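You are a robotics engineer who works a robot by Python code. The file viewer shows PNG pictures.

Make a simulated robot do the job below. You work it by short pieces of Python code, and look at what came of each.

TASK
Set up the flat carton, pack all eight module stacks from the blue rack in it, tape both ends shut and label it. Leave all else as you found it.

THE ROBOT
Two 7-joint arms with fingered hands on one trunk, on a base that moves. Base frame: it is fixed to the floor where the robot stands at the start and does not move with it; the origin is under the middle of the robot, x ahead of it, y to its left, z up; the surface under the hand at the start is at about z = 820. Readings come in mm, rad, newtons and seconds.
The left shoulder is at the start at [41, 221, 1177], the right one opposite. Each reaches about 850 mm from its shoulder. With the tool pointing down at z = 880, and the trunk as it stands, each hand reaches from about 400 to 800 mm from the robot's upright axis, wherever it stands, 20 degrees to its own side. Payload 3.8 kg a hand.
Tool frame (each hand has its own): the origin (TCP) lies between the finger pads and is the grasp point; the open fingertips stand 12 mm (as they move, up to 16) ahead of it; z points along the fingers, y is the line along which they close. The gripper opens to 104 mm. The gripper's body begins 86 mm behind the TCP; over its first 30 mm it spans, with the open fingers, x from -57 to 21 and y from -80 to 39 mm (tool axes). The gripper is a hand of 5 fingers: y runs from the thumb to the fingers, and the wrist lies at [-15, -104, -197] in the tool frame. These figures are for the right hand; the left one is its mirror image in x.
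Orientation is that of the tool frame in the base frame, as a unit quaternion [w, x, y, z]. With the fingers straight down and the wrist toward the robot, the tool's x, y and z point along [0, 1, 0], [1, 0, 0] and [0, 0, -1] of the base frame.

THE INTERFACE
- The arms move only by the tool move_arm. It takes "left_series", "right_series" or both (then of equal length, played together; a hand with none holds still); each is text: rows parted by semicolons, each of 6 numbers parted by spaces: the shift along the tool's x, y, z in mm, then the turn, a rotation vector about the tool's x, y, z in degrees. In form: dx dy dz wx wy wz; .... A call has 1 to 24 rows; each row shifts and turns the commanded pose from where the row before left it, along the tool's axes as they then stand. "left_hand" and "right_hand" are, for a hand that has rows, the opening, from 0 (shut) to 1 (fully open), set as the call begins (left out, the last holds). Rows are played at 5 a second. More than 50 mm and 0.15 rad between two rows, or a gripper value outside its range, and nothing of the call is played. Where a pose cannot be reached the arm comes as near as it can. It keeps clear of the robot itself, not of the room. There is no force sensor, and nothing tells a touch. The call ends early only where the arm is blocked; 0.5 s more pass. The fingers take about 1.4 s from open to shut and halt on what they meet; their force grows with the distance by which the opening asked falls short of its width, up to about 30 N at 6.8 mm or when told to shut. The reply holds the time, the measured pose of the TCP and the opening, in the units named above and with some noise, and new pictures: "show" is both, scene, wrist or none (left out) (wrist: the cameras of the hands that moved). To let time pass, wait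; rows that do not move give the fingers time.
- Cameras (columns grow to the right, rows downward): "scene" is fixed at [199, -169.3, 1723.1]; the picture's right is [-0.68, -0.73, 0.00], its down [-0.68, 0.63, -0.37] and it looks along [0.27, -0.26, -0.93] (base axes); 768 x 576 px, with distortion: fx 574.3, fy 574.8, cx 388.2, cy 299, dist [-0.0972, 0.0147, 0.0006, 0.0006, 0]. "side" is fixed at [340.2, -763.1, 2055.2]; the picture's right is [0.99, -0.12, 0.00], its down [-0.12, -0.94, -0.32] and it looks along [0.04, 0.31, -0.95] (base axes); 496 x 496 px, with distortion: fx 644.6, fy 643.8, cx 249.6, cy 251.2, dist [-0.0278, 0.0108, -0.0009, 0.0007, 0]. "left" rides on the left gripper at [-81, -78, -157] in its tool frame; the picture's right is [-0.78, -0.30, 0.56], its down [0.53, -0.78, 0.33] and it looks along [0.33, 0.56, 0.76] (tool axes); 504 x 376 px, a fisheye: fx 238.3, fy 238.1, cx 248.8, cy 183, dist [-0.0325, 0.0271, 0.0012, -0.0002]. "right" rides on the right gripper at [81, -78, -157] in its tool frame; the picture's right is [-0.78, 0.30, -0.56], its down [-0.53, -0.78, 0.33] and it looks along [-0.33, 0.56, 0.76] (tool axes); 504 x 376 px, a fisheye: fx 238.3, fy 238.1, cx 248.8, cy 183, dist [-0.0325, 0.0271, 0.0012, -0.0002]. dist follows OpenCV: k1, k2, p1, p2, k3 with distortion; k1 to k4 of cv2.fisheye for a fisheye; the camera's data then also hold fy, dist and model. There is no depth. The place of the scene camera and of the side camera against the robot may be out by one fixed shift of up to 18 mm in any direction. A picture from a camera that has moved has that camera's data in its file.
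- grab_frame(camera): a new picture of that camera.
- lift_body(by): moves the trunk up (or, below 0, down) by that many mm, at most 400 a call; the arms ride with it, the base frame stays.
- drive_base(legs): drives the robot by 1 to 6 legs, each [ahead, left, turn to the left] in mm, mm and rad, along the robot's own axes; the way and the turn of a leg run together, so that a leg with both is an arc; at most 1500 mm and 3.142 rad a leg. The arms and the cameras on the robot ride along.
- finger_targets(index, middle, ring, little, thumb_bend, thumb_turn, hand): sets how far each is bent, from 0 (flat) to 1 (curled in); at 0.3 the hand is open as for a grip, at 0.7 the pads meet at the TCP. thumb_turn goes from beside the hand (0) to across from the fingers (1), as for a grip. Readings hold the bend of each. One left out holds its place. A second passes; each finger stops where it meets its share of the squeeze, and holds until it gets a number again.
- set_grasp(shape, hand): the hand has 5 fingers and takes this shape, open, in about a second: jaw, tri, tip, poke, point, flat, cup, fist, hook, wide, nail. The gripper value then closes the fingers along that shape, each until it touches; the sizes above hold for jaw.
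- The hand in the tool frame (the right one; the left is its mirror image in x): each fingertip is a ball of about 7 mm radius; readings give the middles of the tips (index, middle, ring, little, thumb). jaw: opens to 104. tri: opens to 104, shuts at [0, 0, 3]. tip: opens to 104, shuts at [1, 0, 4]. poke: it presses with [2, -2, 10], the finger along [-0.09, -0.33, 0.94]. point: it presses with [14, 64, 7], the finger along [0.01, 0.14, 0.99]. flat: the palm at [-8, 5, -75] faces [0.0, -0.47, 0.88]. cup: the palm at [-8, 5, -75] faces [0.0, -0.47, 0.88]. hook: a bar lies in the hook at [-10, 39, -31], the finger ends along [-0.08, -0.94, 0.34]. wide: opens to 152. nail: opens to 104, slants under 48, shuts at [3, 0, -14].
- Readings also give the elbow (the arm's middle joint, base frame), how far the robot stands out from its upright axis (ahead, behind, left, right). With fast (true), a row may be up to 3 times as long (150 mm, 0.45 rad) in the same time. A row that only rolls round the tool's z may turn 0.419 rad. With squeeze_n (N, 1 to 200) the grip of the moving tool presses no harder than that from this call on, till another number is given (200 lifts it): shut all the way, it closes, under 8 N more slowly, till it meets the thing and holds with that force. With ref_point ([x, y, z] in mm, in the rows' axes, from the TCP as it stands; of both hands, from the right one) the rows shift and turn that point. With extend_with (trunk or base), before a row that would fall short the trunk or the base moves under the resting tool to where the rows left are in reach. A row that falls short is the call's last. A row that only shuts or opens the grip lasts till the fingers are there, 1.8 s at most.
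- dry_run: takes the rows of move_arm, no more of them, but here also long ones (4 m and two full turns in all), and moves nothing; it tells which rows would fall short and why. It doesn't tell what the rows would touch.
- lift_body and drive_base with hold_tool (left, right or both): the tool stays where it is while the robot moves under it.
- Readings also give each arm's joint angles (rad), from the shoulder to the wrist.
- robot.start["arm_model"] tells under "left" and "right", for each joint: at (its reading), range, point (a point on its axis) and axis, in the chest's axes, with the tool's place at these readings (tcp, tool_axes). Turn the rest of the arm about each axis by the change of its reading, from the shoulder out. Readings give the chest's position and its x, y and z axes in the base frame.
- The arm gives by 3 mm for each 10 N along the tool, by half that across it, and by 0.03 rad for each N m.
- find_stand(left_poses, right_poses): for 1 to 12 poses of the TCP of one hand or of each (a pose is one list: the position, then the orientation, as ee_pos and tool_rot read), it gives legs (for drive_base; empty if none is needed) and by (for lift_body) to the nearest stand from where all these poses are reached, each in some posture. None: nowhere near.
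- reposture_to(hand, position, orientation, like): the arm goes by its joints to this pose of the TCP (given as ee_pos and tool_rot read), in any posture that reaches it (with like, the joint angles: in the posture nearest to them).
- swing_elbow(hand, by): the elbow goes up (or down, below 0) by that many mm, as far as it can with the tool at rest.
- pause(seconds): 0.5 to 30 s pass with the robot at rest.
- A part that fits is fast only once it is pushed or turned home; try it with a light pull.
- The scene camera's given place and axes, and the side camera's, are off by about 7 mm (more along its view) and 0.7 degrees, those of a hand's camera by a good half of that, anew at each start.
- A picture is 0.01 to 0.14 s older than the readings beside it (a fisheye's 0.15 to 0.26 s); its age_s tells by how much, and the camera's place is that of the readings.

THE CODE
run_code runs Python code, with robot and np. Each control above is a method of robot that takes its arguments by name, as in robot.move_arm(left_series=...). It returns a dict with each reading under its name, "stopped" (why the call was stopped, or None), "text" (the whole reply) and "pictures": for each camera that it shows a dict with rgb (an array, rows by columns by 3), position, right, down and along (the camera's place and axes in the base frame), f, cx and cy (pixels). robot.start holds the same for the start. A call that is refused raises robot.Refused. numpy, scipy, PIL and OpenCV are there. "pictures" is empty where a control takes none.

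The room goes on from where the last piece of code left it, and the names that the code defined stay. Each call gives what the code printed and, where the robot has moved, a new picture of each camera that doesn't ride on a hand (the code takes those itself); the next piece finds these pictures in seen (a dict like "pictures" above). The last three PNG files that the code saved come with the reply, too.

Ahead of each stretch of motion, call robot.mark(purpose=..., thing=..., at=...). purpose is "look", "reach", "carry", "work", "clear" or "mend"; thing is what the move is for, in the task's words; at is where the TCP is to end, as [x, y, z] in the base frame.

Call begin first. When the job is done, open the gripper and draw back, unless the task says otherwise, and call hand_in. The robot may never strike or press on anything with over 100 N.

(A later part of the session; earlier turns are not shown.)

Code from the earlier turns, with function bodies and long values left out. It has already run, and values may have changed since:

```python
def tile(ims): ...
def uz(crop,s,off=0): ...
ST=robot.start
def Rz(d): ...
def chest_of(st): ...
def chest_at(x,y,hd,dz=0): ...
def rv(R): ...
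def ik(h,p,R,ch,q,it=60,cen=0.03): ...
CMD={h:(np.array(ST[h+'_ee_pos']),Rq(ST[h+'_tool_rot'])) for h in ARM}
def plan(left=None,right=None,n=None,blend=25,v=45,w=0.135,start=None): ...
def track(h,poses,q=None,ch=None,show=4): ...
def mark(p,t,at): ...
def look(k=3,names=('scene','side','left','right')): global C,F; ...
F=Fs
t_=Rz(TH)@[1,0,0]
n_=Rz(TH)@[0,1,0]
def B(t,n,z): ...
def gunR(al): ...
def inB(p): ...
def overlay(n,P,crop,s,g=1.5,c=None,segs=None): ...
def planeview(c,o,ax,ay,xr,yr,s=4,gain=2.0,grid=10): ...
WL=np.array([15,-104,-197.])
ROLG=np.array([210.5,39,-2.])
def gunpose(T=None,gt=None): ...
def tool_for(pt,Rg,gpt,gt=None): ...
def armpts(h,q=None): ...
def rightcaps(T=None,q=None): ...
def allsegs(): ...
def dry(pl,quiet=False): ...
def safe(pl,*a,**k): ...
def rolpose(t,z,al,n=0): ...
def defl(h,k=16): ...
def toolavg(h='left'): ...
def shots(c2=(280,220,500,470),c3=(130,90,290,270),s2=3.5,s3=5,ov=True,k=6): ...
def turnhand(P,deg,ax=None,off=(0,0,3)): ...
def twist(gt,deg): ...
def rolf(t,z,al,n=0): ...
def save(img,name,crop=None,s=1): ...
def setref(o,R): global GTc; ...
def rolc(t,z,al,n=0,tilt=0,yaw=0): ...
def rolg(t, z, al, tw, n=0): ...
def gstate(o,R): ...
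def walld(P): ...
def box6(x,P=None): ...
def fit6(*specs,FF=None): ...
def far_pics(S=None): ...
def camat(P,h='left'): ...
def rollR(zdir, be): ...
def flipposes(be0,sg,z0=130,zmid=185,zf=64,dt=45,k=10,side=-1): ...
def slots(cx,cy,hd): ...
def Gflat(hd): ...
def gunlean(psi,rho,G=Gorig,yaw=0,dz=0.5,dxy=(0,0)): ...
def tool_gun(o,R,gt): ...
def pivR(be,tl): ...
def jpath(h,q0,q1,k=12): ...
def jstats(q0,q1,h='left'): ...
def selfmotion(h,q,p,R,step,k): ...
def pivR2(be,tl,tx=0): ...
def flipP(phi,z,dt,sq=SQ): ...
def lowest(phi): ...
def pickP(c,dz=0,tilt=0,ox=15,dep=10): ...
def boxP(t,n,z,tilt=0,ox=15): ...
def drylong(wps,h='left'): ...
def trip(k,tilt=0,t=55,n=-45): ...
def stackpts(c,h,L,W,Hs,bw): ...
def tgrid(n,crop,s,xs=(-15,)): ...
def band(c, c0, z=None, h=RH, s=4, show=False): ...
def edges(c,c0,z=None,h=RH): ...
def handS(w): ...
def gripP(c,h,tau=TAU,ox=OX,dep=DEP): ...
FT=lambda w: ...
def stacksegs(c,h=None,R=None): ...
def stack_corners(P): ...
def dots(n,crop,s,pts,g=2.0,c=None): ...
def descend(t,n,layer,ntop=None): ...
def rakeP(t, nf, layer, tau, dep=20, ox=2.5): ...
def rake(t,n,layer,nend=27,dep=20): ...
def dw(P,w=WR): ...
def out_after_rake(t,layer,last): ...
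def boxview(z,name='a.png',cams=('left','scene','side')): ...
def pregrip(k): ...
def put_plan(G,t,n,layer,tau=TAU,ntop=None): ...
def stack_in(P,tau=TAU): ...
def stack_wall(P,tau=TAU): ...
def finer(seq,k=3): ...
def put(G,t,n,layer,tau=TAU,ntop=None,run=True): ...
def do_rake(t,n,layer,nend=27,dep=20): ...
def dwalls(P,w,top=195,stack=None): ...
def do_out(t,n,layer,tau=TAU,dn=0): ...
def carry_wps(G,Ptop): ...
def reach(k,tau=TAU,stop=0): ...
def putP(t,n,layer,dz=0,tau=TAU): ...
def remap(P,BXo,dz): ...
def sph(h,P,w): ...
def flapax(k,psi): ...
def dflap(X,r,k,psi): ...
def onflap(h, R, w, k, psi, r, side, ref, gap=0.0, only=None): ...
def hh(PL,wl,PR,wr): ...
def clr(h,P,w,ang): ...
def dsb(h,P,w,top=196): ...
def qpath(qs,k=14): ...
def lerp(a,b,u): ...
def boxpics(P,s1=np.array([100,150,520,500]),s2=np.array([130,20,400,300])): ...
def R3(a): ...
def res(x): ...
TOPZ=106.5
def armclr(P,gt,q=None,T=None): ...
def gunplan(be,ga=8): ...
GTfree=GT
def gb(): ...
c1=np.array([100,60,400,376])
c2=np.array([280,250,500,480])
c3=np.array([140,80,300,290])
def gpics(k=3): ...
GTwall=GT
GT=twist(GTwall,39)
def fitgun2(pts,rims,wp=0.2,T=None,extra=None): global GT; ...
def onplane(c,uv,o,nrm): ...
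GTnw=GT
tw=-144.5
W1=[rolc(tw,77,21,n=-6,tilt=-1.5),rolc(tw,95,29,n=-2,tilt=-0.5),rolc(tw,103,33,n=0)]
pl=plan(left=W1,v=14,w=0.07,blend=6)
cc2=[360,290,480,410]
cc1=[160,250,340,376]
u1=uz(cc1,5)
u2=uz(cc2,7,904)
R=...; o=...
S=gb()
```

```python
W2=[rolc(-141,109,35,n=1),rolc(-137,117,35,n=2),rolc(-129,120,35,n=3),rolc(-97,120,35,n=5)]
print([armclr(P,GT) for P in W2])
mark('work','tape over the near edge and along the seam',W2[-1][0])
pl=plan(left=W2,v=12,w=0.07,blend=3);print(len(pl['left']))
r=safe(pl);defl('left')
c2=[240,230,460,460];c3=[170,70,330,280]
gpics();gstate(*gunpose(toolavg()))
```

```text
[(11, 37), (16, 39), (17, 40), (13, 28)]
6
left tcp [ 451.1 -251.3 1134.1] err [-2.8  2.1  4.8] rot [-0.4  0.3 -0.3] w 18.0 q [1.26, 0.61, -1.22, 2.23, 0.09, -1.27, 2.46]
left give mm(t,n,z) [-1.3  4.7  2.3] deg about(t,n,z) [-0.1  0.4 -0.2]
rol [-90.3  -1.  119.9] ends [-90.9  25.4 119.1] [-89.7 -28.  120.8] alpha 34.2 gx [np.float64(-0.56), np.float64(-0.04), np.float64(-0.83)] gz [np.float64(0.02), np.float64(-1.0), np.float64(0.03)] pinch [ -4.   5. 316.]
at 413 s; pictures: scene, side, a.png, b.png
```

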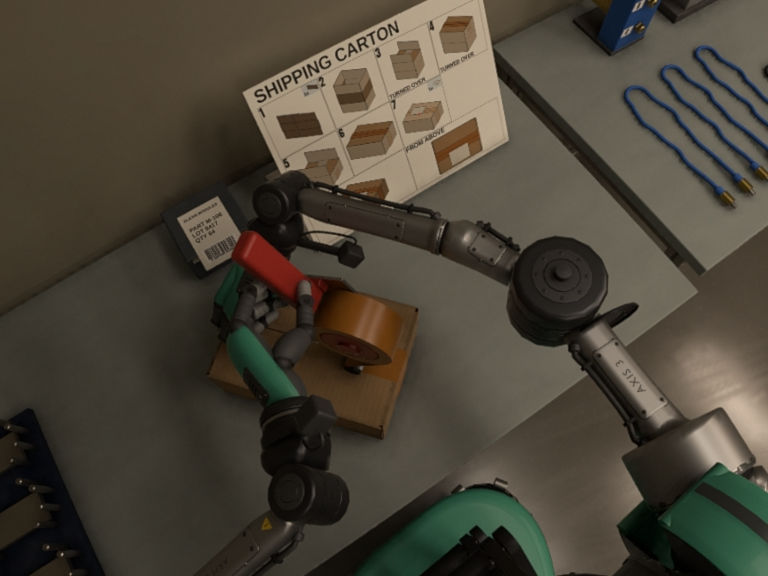

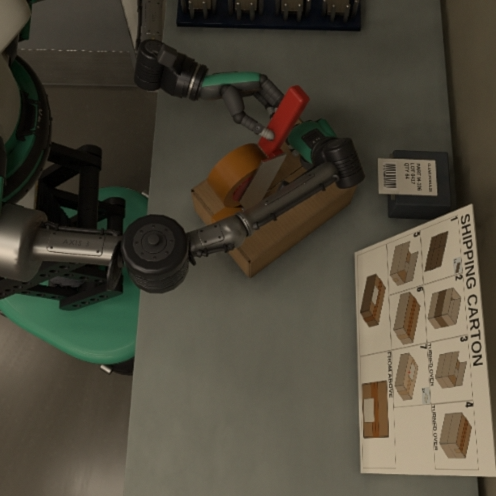

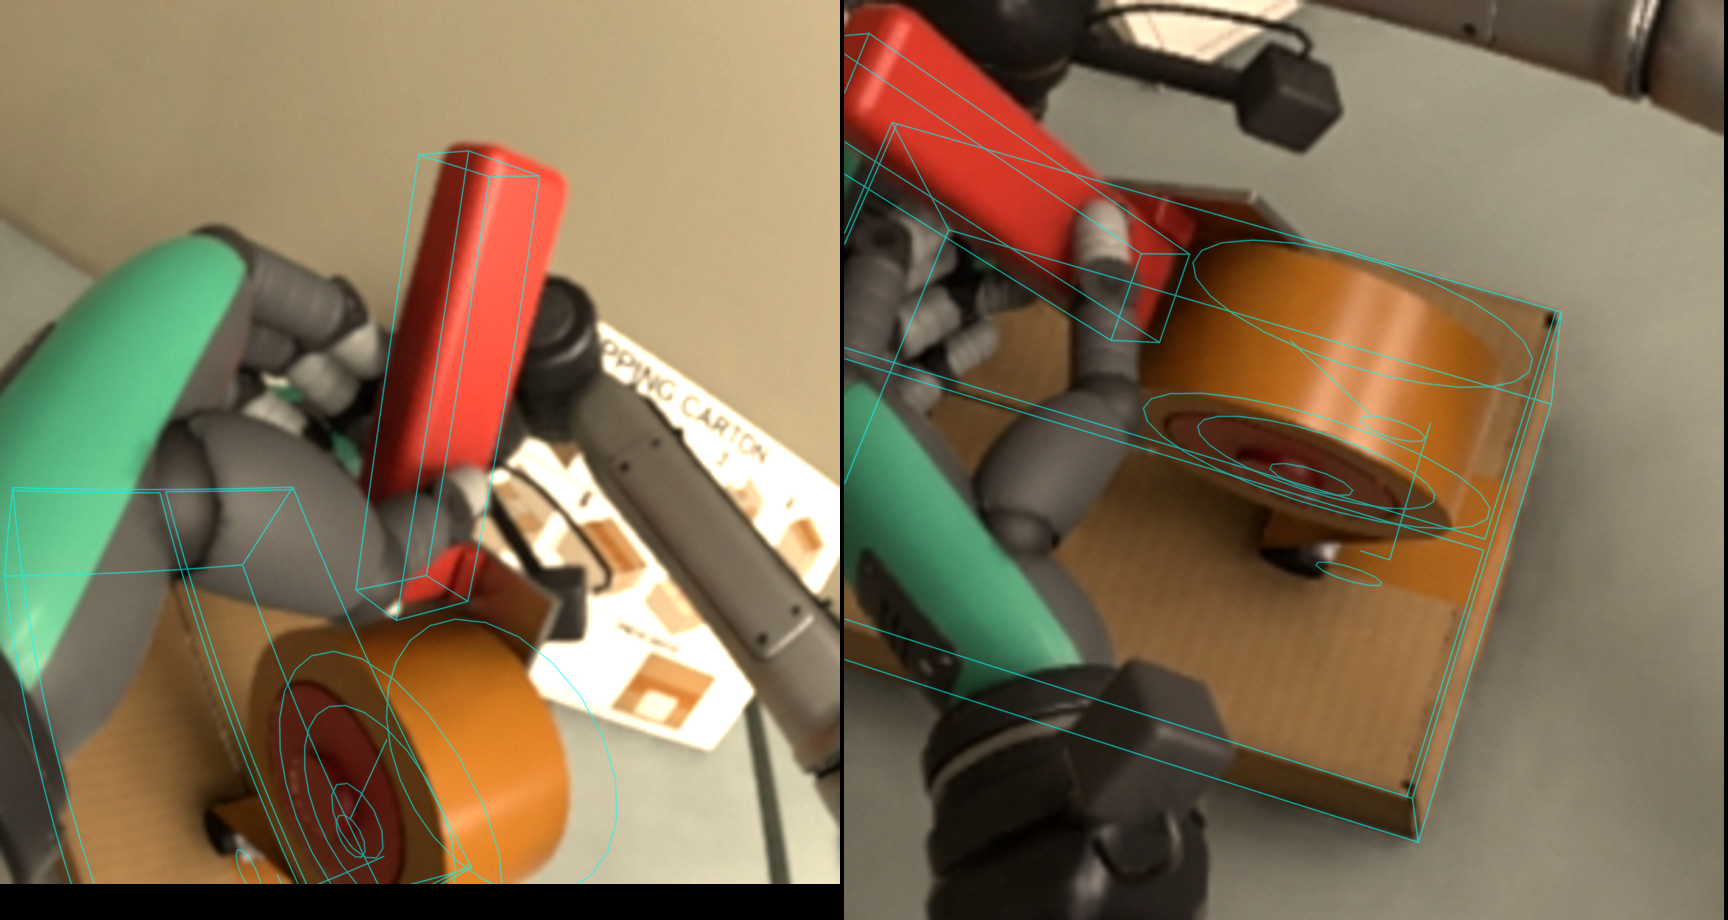

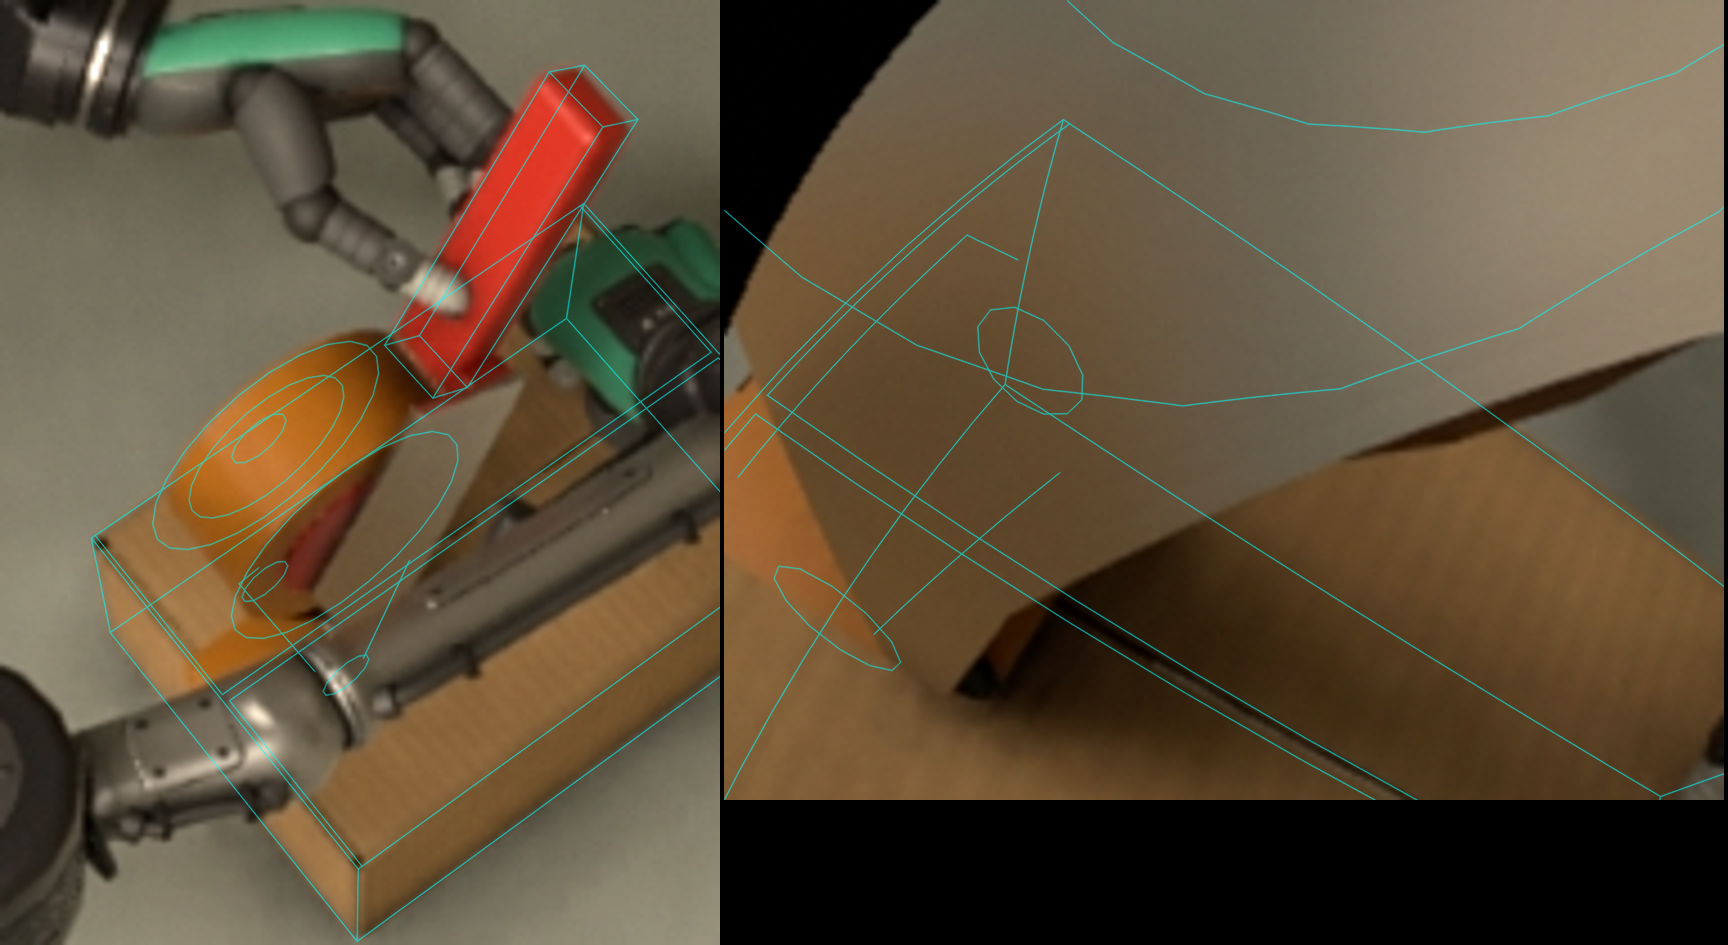

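```python
cc2=[300,275,420,395];cc1=[160,250,340,376]
save(tile([overlay('left',None,cc1,5,2.5,segs=[]),overlay('scene',None,cc2,7,2.4,segs=[])]),'a.png')
save(tile([overlay('scene',None,[220,210,330,320],6,2.0,segs=[]),overlay('side',None,[230,70,330,170],6,2,segs=[]),overlay('left',None,[220,90,340,210],5,2,segs=[])]),'b.png')
```

```text
at 413 s; pictures: a.png, b.png
```

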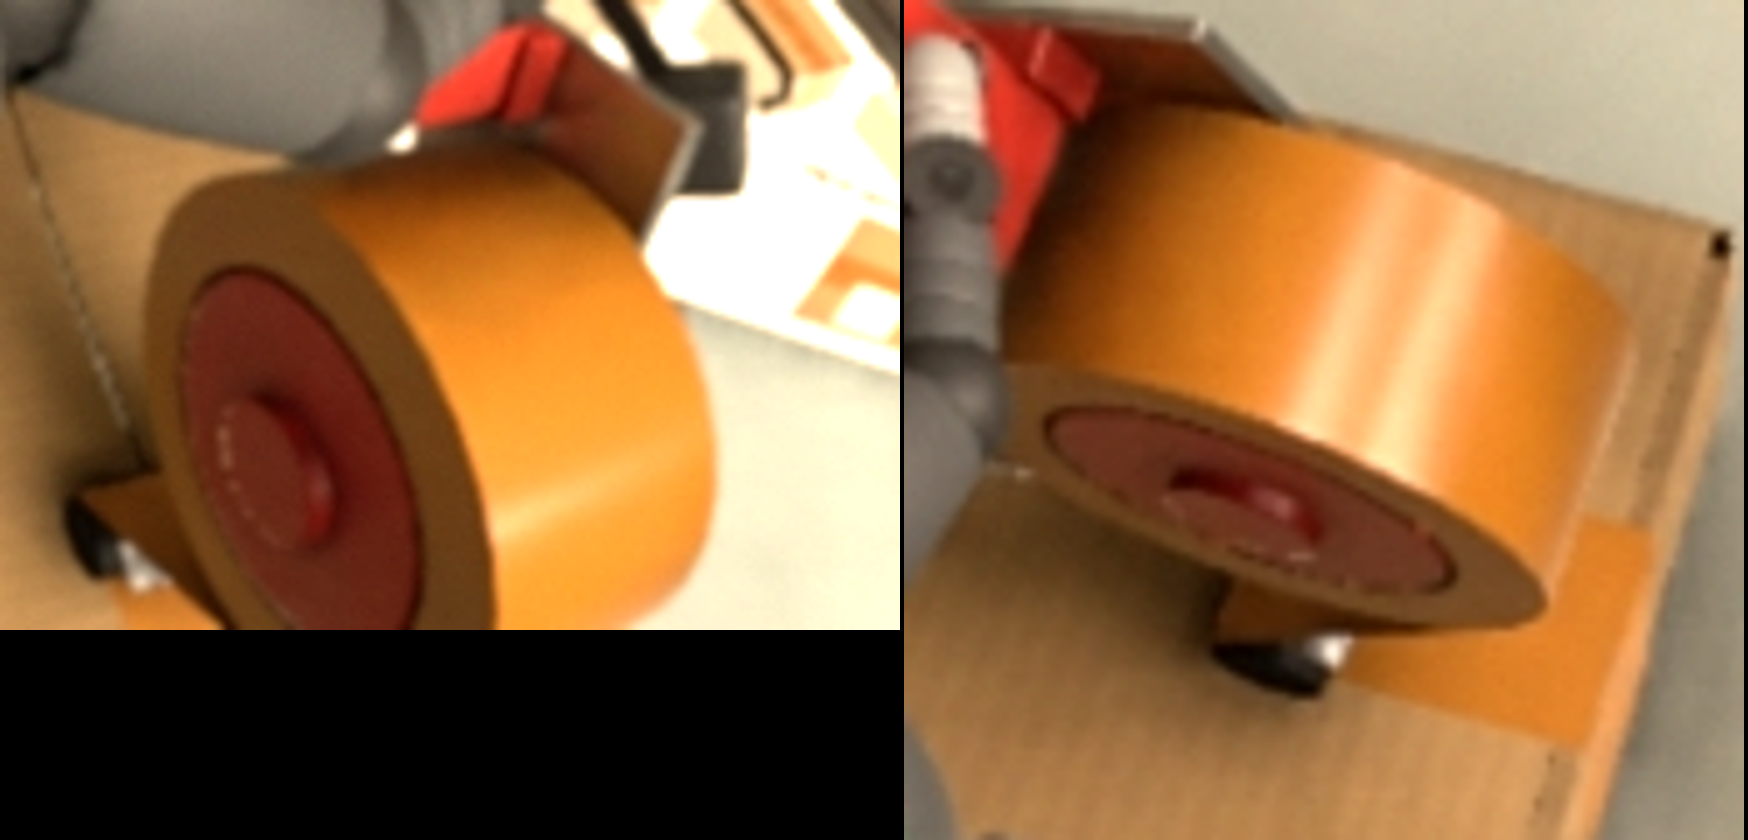

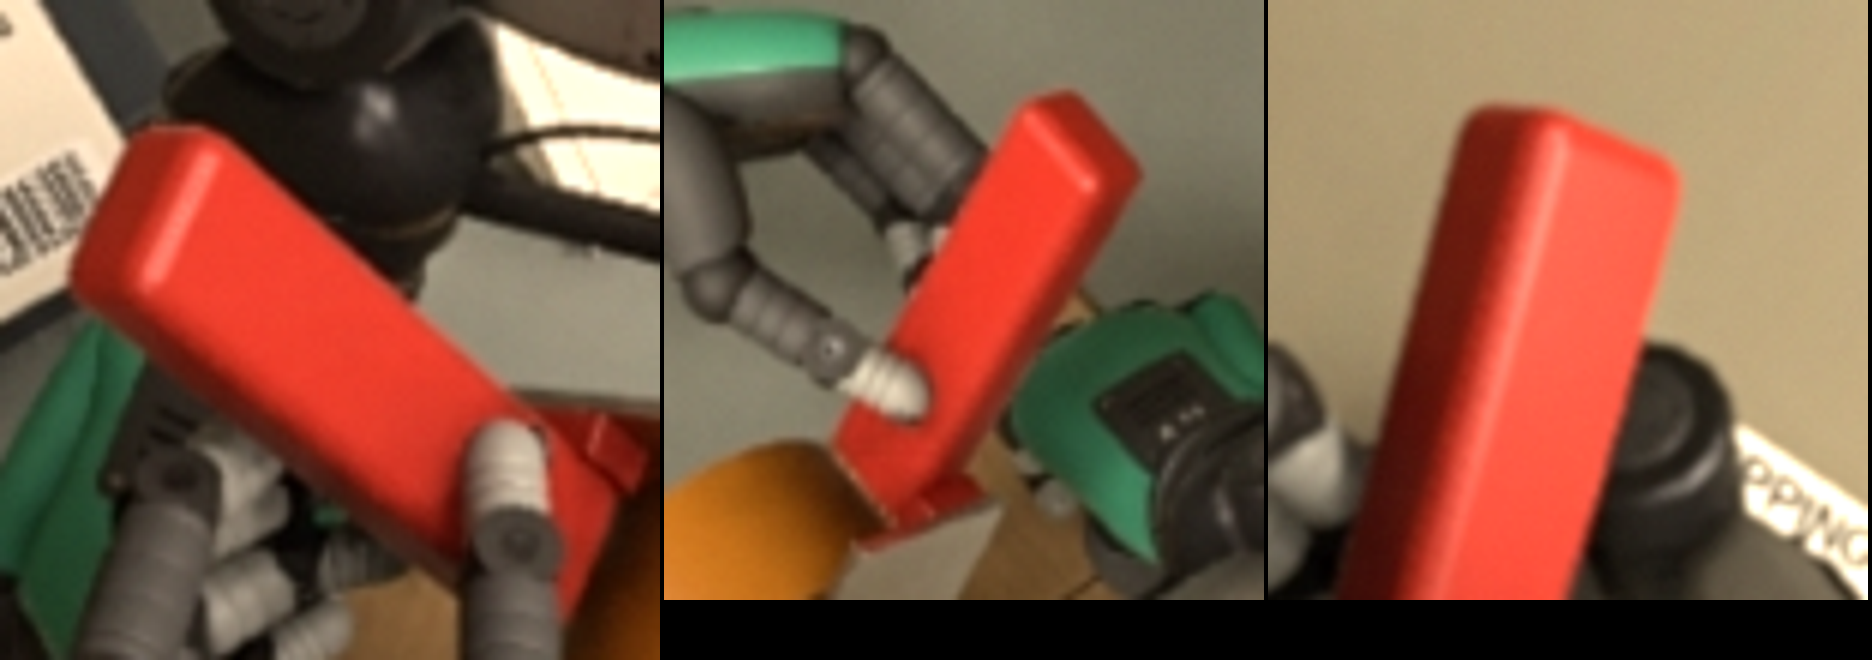

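```python
u1=uz(cc1,5);u2=uz(cc2,7,904)
o,R=fitgun2([('left',u1,{'knob':(262,475),(210.5,39,-30.5):(90,537)}),('left',uz([220,90,340,210],5,1268),{'tail':(1572,145)}),('scene',u2,{'knob':(1240,525),(210.5,39,-30.5):(1268,672)}),('scene',uz([220,210,330,320],6),{'tail':(143,205)}),('side',uz([230,70,330,170],6,664),{'tail':(1080,138)})],
 [('left',u1,(107,-26,-26),54,[(146,300),(175,210),(255,172),(350,235),(440,380),(482,500),(497,600),(165,480)]),
  ('left',u1,(107,-26,22),54,[(570,165),(650,260),(700,370),(718,470)]),
  ('scene',u2,(107,-26,-26),54,[(1080,364),(1250,402),(1400,470),(1510,550),(1546,605),(1450,627),(1250,580),(1060,490)]),
  ('scene',u2,(107,-26,22),54,[(1200,105),(1370,150),(1520,228),(1610,295)])])
gstate(o,R);S=gb()
save(tile([overlay('left',None,c1,2.8,2,segs=S),overlay('scene',None,c2,4,1.8,segs=S)]),'a.png')
import linecache
ks=sorted([k for k in linecache.cache if k.startswith('code')],key=lambda s:int(s[4:]) if s[4:].isdigit() else -1)
print(ks[-3:])
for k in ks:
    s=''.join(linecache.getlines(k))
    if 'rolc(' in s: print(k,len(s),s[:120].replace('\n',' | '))
```

```text
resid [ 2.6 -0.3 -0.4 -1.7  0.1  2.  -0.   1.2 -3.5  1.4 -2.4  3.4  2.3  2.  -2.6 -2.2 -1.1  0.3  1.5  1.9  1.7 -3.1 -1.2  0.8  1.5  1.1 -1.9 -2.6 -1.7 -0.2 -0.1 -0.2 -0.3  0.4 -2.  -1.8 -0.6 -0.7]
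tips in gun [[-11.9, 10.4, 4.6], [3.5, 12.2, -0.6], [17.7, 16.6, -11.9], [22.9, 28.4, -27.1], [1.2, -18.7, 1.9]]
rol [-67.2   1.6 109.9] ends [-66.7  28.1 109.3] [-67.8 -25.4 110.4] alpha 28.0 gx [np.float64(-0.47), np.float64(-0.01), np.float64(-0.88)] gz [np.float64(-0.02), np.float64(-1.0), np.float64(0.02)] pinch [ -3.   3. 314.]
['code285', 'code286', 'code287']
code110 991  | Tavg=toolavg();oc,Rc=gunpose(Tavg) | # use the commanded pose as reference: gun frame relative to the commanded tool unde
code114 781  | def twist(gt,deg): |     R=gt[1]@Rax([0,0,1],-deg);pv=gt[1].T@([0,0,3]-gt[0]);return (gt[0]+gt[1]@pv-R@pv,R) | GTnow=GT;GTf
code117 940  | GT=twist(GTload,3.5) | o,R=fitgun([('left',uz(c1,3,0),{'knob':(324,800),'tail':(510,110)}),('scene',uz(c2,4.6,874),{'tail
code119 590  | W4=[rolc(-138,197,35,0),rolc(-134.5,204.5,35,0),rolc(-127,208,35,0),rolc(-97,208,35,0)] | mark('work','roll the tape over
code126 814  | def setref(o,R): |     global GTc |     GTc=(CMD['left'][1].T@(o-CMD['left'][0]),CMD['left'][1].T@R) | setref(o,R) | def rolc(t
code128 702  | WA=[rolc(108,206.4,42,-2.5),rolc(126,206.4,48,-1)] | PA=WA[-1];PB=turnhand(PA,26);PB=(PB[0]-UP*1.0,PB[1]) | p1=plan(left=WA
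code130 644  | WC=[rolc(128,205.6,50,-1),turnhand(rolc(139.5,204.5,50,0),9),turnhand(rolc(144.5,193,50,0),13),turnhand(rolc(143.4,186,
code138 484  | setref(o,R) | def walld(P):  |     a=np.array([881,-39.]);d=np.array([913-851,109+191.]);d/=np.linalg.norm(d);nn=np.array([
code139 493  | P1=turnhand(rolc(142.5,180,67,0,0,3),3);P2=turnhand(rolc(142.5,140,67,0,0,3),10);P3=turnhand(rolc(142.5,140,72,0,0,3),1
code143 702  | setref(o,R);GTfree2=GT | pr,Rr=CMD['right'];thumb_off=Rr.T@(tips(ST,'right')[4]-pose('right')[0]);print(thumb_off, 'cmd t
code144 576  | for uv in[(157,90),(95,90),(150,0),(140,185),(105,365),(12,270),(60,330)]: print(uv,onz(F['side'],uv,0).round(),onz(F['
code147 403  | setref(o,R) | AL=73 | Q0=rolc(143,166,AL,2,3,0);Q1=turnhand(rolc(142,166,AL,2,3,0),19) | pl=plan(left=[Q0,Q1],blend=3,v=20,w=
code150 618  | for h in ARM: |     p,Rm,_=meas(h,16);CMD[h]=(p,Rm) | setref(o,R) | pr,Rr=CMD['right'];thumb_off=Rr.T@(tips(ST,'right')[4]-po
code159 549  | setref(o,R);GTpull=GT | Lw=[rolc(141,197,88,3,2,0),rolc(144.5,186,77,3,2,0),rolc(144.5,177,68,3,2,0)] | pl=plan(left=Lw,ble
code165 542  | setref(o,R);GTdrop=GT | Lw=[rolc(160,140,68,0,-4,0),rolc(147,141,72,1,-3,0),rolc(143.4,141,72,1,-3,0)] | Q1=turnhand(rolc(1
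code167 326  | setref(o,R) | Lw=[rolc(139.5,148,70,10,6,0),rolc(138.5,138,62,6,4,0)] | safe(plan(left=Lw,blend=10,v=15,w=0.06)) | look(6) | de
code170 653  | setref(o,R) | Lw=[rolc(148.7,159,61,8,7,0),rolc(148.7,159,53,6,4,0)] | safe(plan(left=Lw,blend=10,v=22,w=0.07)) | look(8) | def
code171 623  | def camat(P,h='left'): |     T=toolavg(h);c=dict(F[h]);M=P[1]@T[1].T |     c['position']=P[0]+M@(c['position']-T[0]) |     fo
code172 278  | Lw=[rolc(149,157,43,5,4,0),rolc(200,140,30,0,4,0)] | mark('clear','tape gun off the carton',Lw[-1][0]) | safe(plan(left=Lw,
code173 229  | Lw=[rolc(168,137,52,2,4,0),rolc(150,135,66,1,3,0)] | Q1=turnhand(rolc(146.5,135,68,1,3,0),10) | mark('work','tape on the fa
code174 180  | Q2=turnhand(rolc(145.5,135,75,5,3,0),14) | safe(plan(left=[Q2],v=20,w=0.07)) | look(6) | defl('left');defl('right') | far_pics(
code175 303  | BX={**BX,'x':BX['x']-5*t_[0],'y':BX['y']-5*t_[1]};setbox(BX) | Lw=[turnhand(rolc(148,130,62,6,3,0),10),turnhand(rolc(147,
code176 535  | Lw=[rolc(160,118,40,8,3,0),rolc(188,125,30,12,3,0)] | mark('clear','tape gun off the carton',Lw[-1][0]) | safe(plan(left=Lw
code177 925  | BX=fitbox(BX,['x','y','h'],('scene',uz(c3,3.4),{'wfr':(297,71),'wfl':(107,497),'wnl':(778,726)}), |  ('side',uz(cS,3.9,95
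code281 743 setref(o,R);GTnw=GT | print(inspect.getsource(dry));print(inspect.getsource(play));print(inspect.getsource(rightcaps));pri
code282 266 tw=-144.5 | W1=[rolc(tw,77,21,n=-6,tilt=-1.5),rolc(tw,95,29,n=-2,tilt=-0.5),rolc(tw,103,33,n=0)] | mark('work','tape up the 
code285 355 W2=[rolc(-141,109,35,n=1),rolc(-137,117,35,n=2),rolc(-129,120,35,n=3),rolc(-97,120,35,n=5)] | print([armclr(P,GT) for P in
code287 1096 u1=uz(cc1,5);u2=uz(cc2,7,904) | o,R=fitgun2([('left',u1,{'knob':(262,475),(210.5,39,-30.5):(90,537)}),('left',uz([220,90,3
at 413 s; pictures: a.png
```

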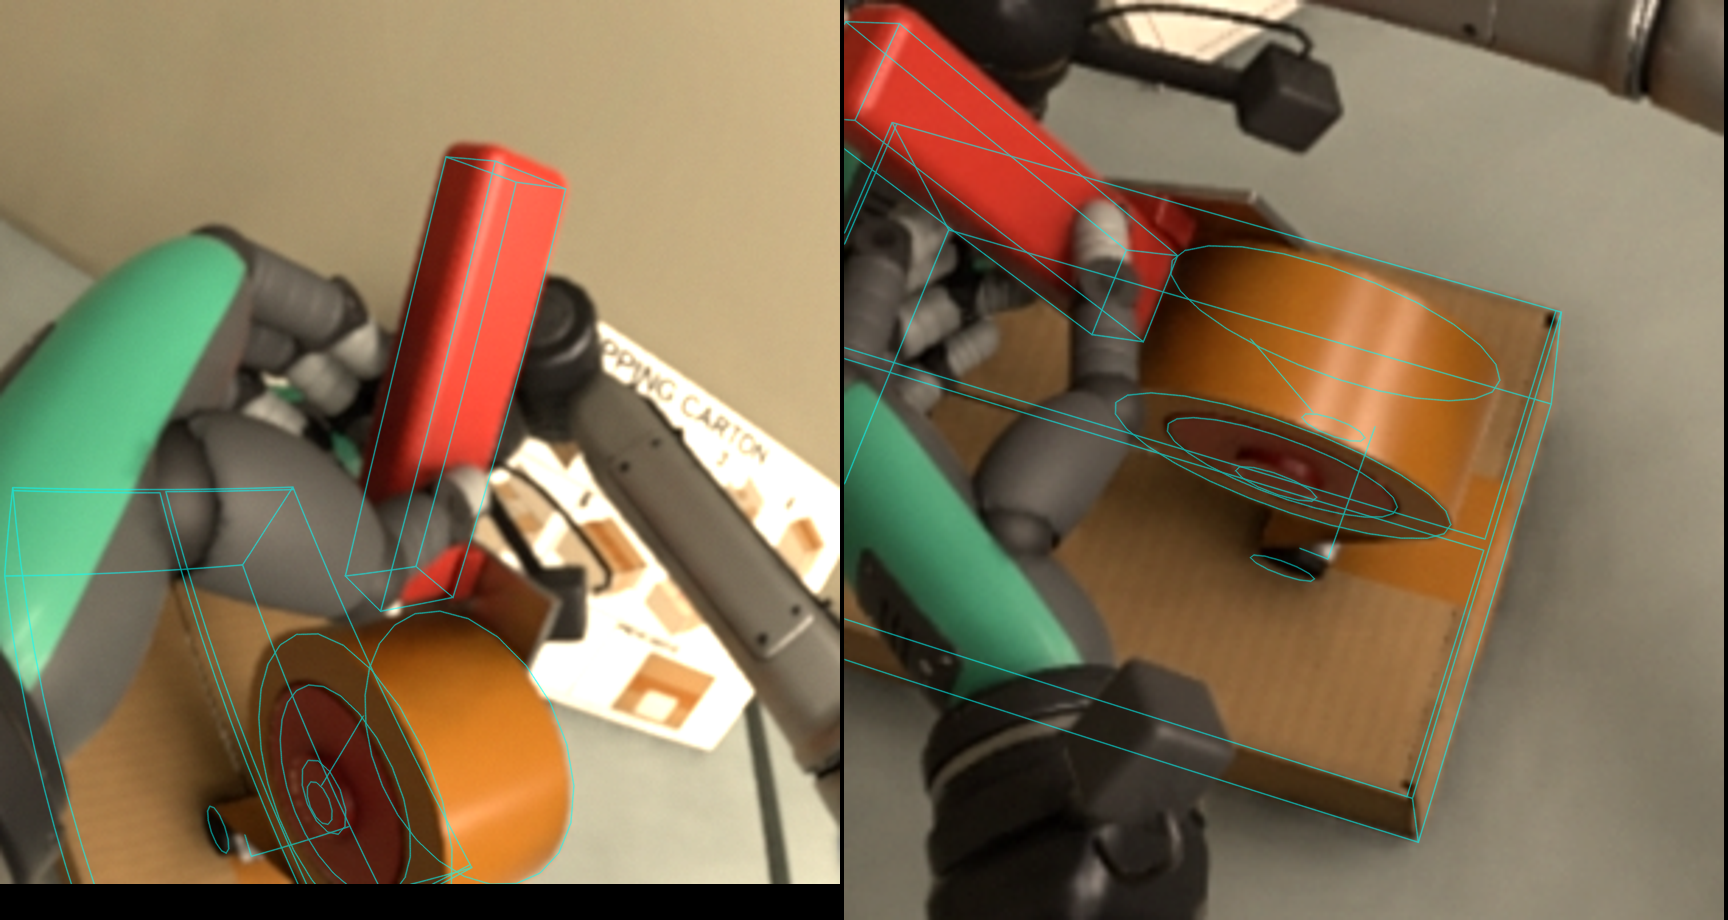

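```python
def rolz(z0,w=1.0): return lambda o,R:np.array([(inB(o+R@ROLG)[2]-z0)*w])
o,R=fitgun2([('left',u1,{'knob':(262,475),(210.5,39,-30.5):(90,537)}),('left',uz([220,90,340,210],5,1268),{'tail':(1572,145)}),('scene',u2,{'knob':(1240,525),(210.5,39,-30.5):(1268,672)}),('scene',uz([220,210,330,320],6),{'tail':(143,205)}),('side',uz([230,70,330,170],6,664),{'tail':(1080,138)})],
 [('left',u1,(107,-26,-26),54,[(146,300),(175,210),(255,172),(350,235),(440,380),(482,500),(497,600),(165,480)]),
  ('left',u1,(107,-26,22),54,[(570,165),(650,260),(700,370),(718,470)]),
  ('scene',u2,(107,-26,-26),54,[(1080,364),(1250,402),(1400,470),(1510,550),(1546,605),(1450,627),(1250,580),(1060,490)]),
  ('scene',u2,(107,-26,22),54,[(1200,105),(1370,150),(1520,228),(1610,295)])],extra=rolz(118.0,5))
gstate(o,R)
def twof(gt,ref=None):
    ref=ref or GTfree;M=ref[1].T@gt[1];return np.degrees(rv(M)).round(1)
print('twist vs free',twof(GT),twof(GTnw),twof(GTwall))
print(ST.keys()); print(inB(CMD['right'][0]),CMD['right'][1].round(2))
```

```text
resid [ 3.1  0.3  0.5  0.1  3.6 -3.  -0.3  2.6 -2.4  2.3 -3.4  1.5  1.1 -1.9 -3.4 -2.7  0.1  2.   2.8  2.9  2.7 -3.4  1.   3.6  4.6  4.6 -2.6 -4.1 -3.8 -2.3 -0.7  1.6  0.4  0.4 -2.3 -2.7 -1.8 -1.5 -3.6]
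tips in gun [[-6.7, 15.4, 5.6], [8.6, 17.2, 0.5], [22.9, 21.3, -10.9], [28.2, 32.7, -26.4], [6.6, -13.7, 4.0]]
rol [-70.6   3.8 117.3] ends [-69.2  30.3 116.5] [-72.  -23.1 118.1] alpha 28.5 gx [np.float64(-0.48), np.float64(-0.0), np.float64(-0.88)] gz [np.float64(-0.05), np.float64(-1.0), np.float64(0.03)] pinch [ -4.   4. 321.]
twist vs free [  1.9  -3.1 -28.9] [ -1.4  -2.4 -35.2] [-1.1 -0.7  3.8]
dict_keys(['stopped', 'text', 'time_s', 'left_ee_pos', 'left_tool_rot', 'left_width', 'left_shape', 'left_bend', 'left_fingertips', 'left_joint angles', 'left_elbow', 'right_ee_pos', 'right_tool_rot', 'right_width', 'right_shape', 'right_bend', 'right_fingertips', 'right_joint angles', 'right_elbow', "left joints allow a turn about the tool's z of", 'trunk travel left (down, up)', 'robot x, y, heading', 'stands out', 'chest position', 'chest axes', 'pictures'])
[ 71.1   1.3 108.1] [[-0.9 -0.4  0.1]
 [-0.4  0.9  0.1]
 [-0.1  0.  -1. ]]
at 413 s; pictures: none, as the robot has not moved
```

```python
o,R=fitgun2([('left',u1,{'knob':(262,475),(210.5,39,-30.5):(90,537)}),('left',uz([220,90,340,210],5,1268),{'tail':(1572,145)}),('scene',u2,{'knob':(1240,525),(210.5,39,-30.5):(1268,672)}),('scene',uz([220,210,330,320],6),{'tail':(143,205)}),('side',uz([230,70,330,170],6,664),{'tail':(1080,138)})],
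 [('left',u1,(107,-26,-26),54,[(146,300),(175,210),(255,172),(350,235),(440,380),(482,500),(497,600),(165,480)]),
  ('left',u1,(107,-26,22),54,[(570,165),(650,260),(700,370),(718,470)]),
  ('scene',u2,(107,-26,-26),54,[(1080,364),(1250,402),(1400,470),(1510,550),(1546,605),(1450,627),(1250,580),(1060,490)]),
  ('scene',u2,(107,-26,22),54,[(1200,105),(1370,150),(1520,228),(1610,295)])],extra=rolz(118.0,1.6))
gstate(o,R);setref(o,R);GTrun=GT
z0=inB(o+R@ROLG)[2]
def rolt(t,z,al,tw,n=0): return tool_for(B(t,n,z),gunR(al),ROLG,twist(GTfree,tw))
run=[rolc(-20,z0,28.5,1.5),rolc(60,z0,31,0.5),rolc(124,z0+1,38,0)]
unl=[rolt(124,118.5,50,0)]
far=[rolt(150,110,62,-8),rolt(152,52,70,-10),rolt(146,52,70,-25),rolt(146,85,68,-25),rolt(165,70,42,-8),rolt(240,90,22,0)]
q1=track('left',plan(left=run+unl)['left'])
for P in run+unl+far: print(inB(P[0]).round(),inB(P[0]+P[1]@WL).round(),(P[0]+P[1]@WL).round())
for stand in[(-51.7,-146.5,-5.2),(-20,-110,-20),(-30,-70,-30),(-10,-110,-12),(-15,-90,-20),(0,-120,-5)]:
    ch=chest_at(*stand);print(stand)
    # drive under the held tool
    q=q1
    for s in np.linspace(0,1,8)[1:]:
        st=np.array([-51.7,-146.5,-5.2])*(1-s)+np.array(stand)*s;q,e,mg,el=ik('left',*unl[-1],chest_at(*st),q,22,0.01)
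    track('left',plan(left=far,start={'left':unl[-1]})['left'],q,ch,show=0)
print(ST['stands out'])
```

```text
resid [ 2.9  0.   0.1 -0.7  2.1 -0.9 -0.2  2.  -2.9  1.9 -2.9  2.3  1.6 -0.2 -3.  -2.4 -0.4  1.2  2.2  2.5  2.3 -3.3  0.1  2.4  3.3  3.1 -2.3 -3.5 -2.9 -1.4 -0.2  0.8  0.1  0.4 -2.2 -2.3 -1.3 -1.1 -6.2]
tips in gun [[-8.9, 13.3, 5.2], [6.5, 15.1, 0.1], [20.7, 19.3, -11.3], [26.0, 30.9, -26.7], [4.3, -15.8, 3.2]]
rol [-69.1   2.9 114.1] ends [-68.   29.3 113.4] [-70.2 -24.1 114.8] alpha 28.3 gx [np.float64(-0.47), np.float64(-0.0), np.float64(-0.88)] gz [np.float64(-0.04), np.float64(-1.0), np.float64(0.03)] pinch [ -4.   4. 318.]
   3 [0.99, 0.52, -0.76, 1.86, 0.26, -0.99, 1.98] e 0 m 0.65 [ 233.  175. 1027.]
   7 [1.08, 0.41, -0.58, 1.45, 0.69, -0.99, 1.78] e 0 m 0.81 [ 254.  147. 1044.]
   11 [1.19, 0.33, -0.49, 1.17, 0.96, -1.14, 1.8] e 0 m 0.74 [ 271.  126. 1068.]
left worst margin 0.35 err 0 step 0.15
[ 42.  -3. 308.] [-63. 190. 352.] [ 313. -117. 1172.]
[130.  -4. 306.] [ 27. 189. 353.] [ 392.  -73. 1174.]
[217.  -4. 297.] [121. 188. 356.] [ 473.  -27. 1177.]
[256.  -4. 282.] [215. 192. 382.] [ 553.   23. 1203.]
[313.  -4. 243.] [309. 192. 350.] [ 635.   70. 1171.]
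[332.  -4. 161.] [346. 192. 268.] [ 667.   88. 1088.]
[326.  -4. 161.] [368. 192. 260.] [ 686.   99. 1080.]
[322.  -4. 200.] [360. 192. 301.] [ 679.   95. 1121.]
[273.  -4. 251.] [232. 192. 350.] [ 568.   31. 1171.]
[279.  -4. 297.] [197. 192. 365.] [ 537.   14. 1186.]
(-51.7, -146.5, -5.2)
left worst margin 0.24 err 80 step 0.49
(-20, -110, -20)
left worst margin 0.63 err 0 step 0.20
(-30, -70, -30)
left worst margin 0.63 err 0 step 0.16
(-10, -110, -12)
left worst margin 0.49 err 0 step 0.27
(-15, -90, -20)
left worst margin 0.64 err 0 step 0.18
(0, -120, -5)
left worst margin 0.25 err 12 step 0.37
[673.0, 368.0, 425.0, 334.0]
at 413 s; pictures: none, as the robot has not moved
```

```python
pr,Rr=CMD['right'];RpressR=Rr.copy()
Rw=[(B(71,-6,135),Rr),(B(55,-85,160),Rr),(B(0,-125,165),Rr)]
pR=plan(right=Rw,v=40,blend=20)['right'];pL=plan(left=run,v=20,w=0.05,blend=30)['left'];print(len(pR),len(pL))
lead=3
n=lead+len(pL)
PLs=[CMD['left']]*lead+pL;PRs=pR+[pR[-1]]*(n-len(pR))
q=np.array(ST['right_joint angles']);ch=chest_of(ST)
for a,b in zip(PLs,PRs):
    q,e,mg,el=ik('right',*b,ch,q,22,0.01)
    print(inB(b[0]).round(),inB(a[0]).round(),armclr(a,GT,q,b),'m %.2f'%mg,inB(el).round())
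pl={'left':PLs,'right':PRs};dry(pl)
```

```text
6 13
[ 71.  -6. 127.] [ -8.   1. 309.] (21, 28) m 0.59 [-280.  -61.  330.]
[ 65. -35. 144.] [ -8.   1. 309.] (25, 34) m 0.49 [-280.  -60.  330.]
[ 59. -67. 154.] [ -8.   1. 309.] (34, 46) m 0.39 [-274.  -55.  336.]
[ 41. -95. 161.] [  3.   1. 309.] (33, 55) m 0.34 [-285.  -66.  337.]
[  13. -116.  164.] [ 22.  -1. 309.] (38, 69) m 0.32 [-314.  -91.  329.]
[  -0. -125.  165.] [ 40.  -2. 308.] (46, 77) m 0.31 [-326.  -99.  327.]
[  -0. -125.  165.] [ 59.  -3. 308.] (49, 80) m 0.31 [-326.  -99.  326.]
[  -0. -125.  165.] [ 78.  -3. 307.] (50, 86) m 0.31 [-326.  -99.  326.]
[  -0. -125.  165.] [ 96.  -3. 307.] (47, 95) m 0.31 [-325.  -99.  326.]
[  -0. -125.  165.] [115.  -3. 306.] (44, 105) m 0.31 [-325.  -99.  326.]
[  -0. -125.  165.] [134.  -4. 305.] (43, 117) m 0.31 [-325.  -99.  326.]
[  -0. -125.  165.] [153.  -4. 303.] (46, 130) m 0.31 [-325.  -99.  326.]
[  -0. -125.  165.] [171.  -4. 301.] (52, 143) m 0.31 [-325.  -99.  326.]
[  -0. -125.  165.] [190.  -4. 299.] (61, 158) m 0.31 [-325.  -99.  326.]
[  -0. -125.  165.] [208.  -4. 298.] (71, 173) m 0.31 [-325.  -99.  326.]
[  -0. -125.  165.] [217.  -4. 297.] (77, 180) m 0.31 [-325.  -99.  326.]
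dry n=16: every row is in reach
at 413 s; pictures: scene, side
```

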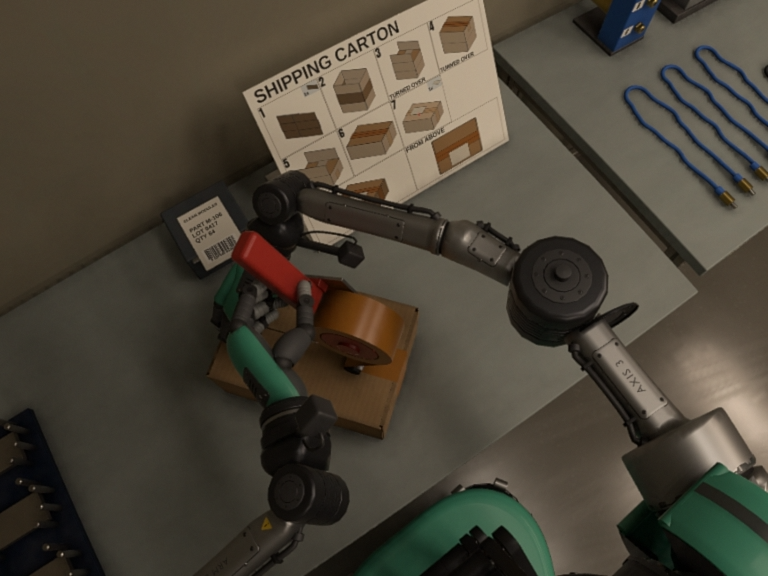

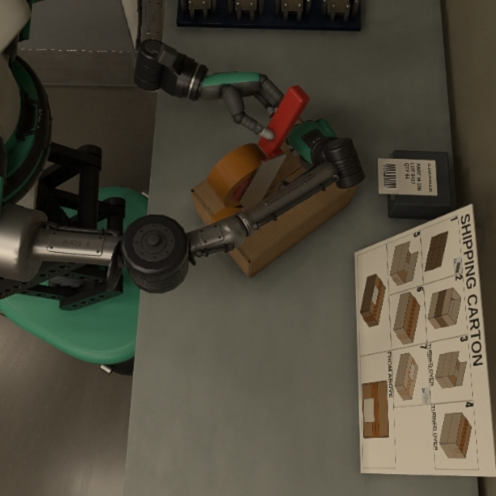

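```python
run=[rolc(-20,z0,28.5,1.5),rolc(50,z0,30,0.5),rolc(100,z0+0.5,34,0)]
pL=plan(left=run,v=20,w=0.05,blend=30)['left'];n=lead+len(pL)
pl={'left':[CMD['left']]*lead+pL,'right':pR+[pR[-1]]*(n-len(pR))}
mark('work','tape along the top seam',pL[-1][0])
r=safe(pl);defl('left')
c2=[120,170,440,450];c3=[180,60,400,290];c4=[0,0,504,376]
def gpics(k=3):
    look(k);S=gb()
    save(tile([overlay('left',None,c1,2.8,2,segs=S),overlay('scene',None,c2,3.2,1.8,segs=S)]),'a.png')
    save(tile([overlay('side',None,c3,4,1.8,segs=S),overlay('right',None,c4,2,1.8,segs=S)]),'b.png')
gpics();gstate(*gunpose(toolavg()))
```

```text
left tcp [ 619.1 -164.8 1125.2] err [-1.1 -0.   2.5] rot [-0.3  0.3 -0.4] w 18.2 q [1.34, 0.72, -1.15, 1.74, 0.43, -0.8, 2.26]
right tcp [ 526.9 -357.8  985. ] err [ 2.9  1.2 -0.5] rot [0.2 0.1 0. ] w 44.3 q [1.72, 0.47, -1.65, 0.77, 2.31, -1.56, -1.82]
left give mm(t,n,z) [-1.4 -0.5 -0. ] deg about(t,n,z) [-0.1  0.5 -0.3]
rol [ 99.5  -4.8 112.2] ends [ 99.6  21.7 112.2] [ 99.4 -31.8 112.2] alpha 34.1 gx [np.float64(-0.56), np.float64(0.0), np.float64(-0.83)] gz [np.float64(-0.0), np.float64(-1.0), np.float64(-0.0)] pinch [185.  -7. 308.]
at 416 s; pictures: scene, side, a.png, b.png
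```

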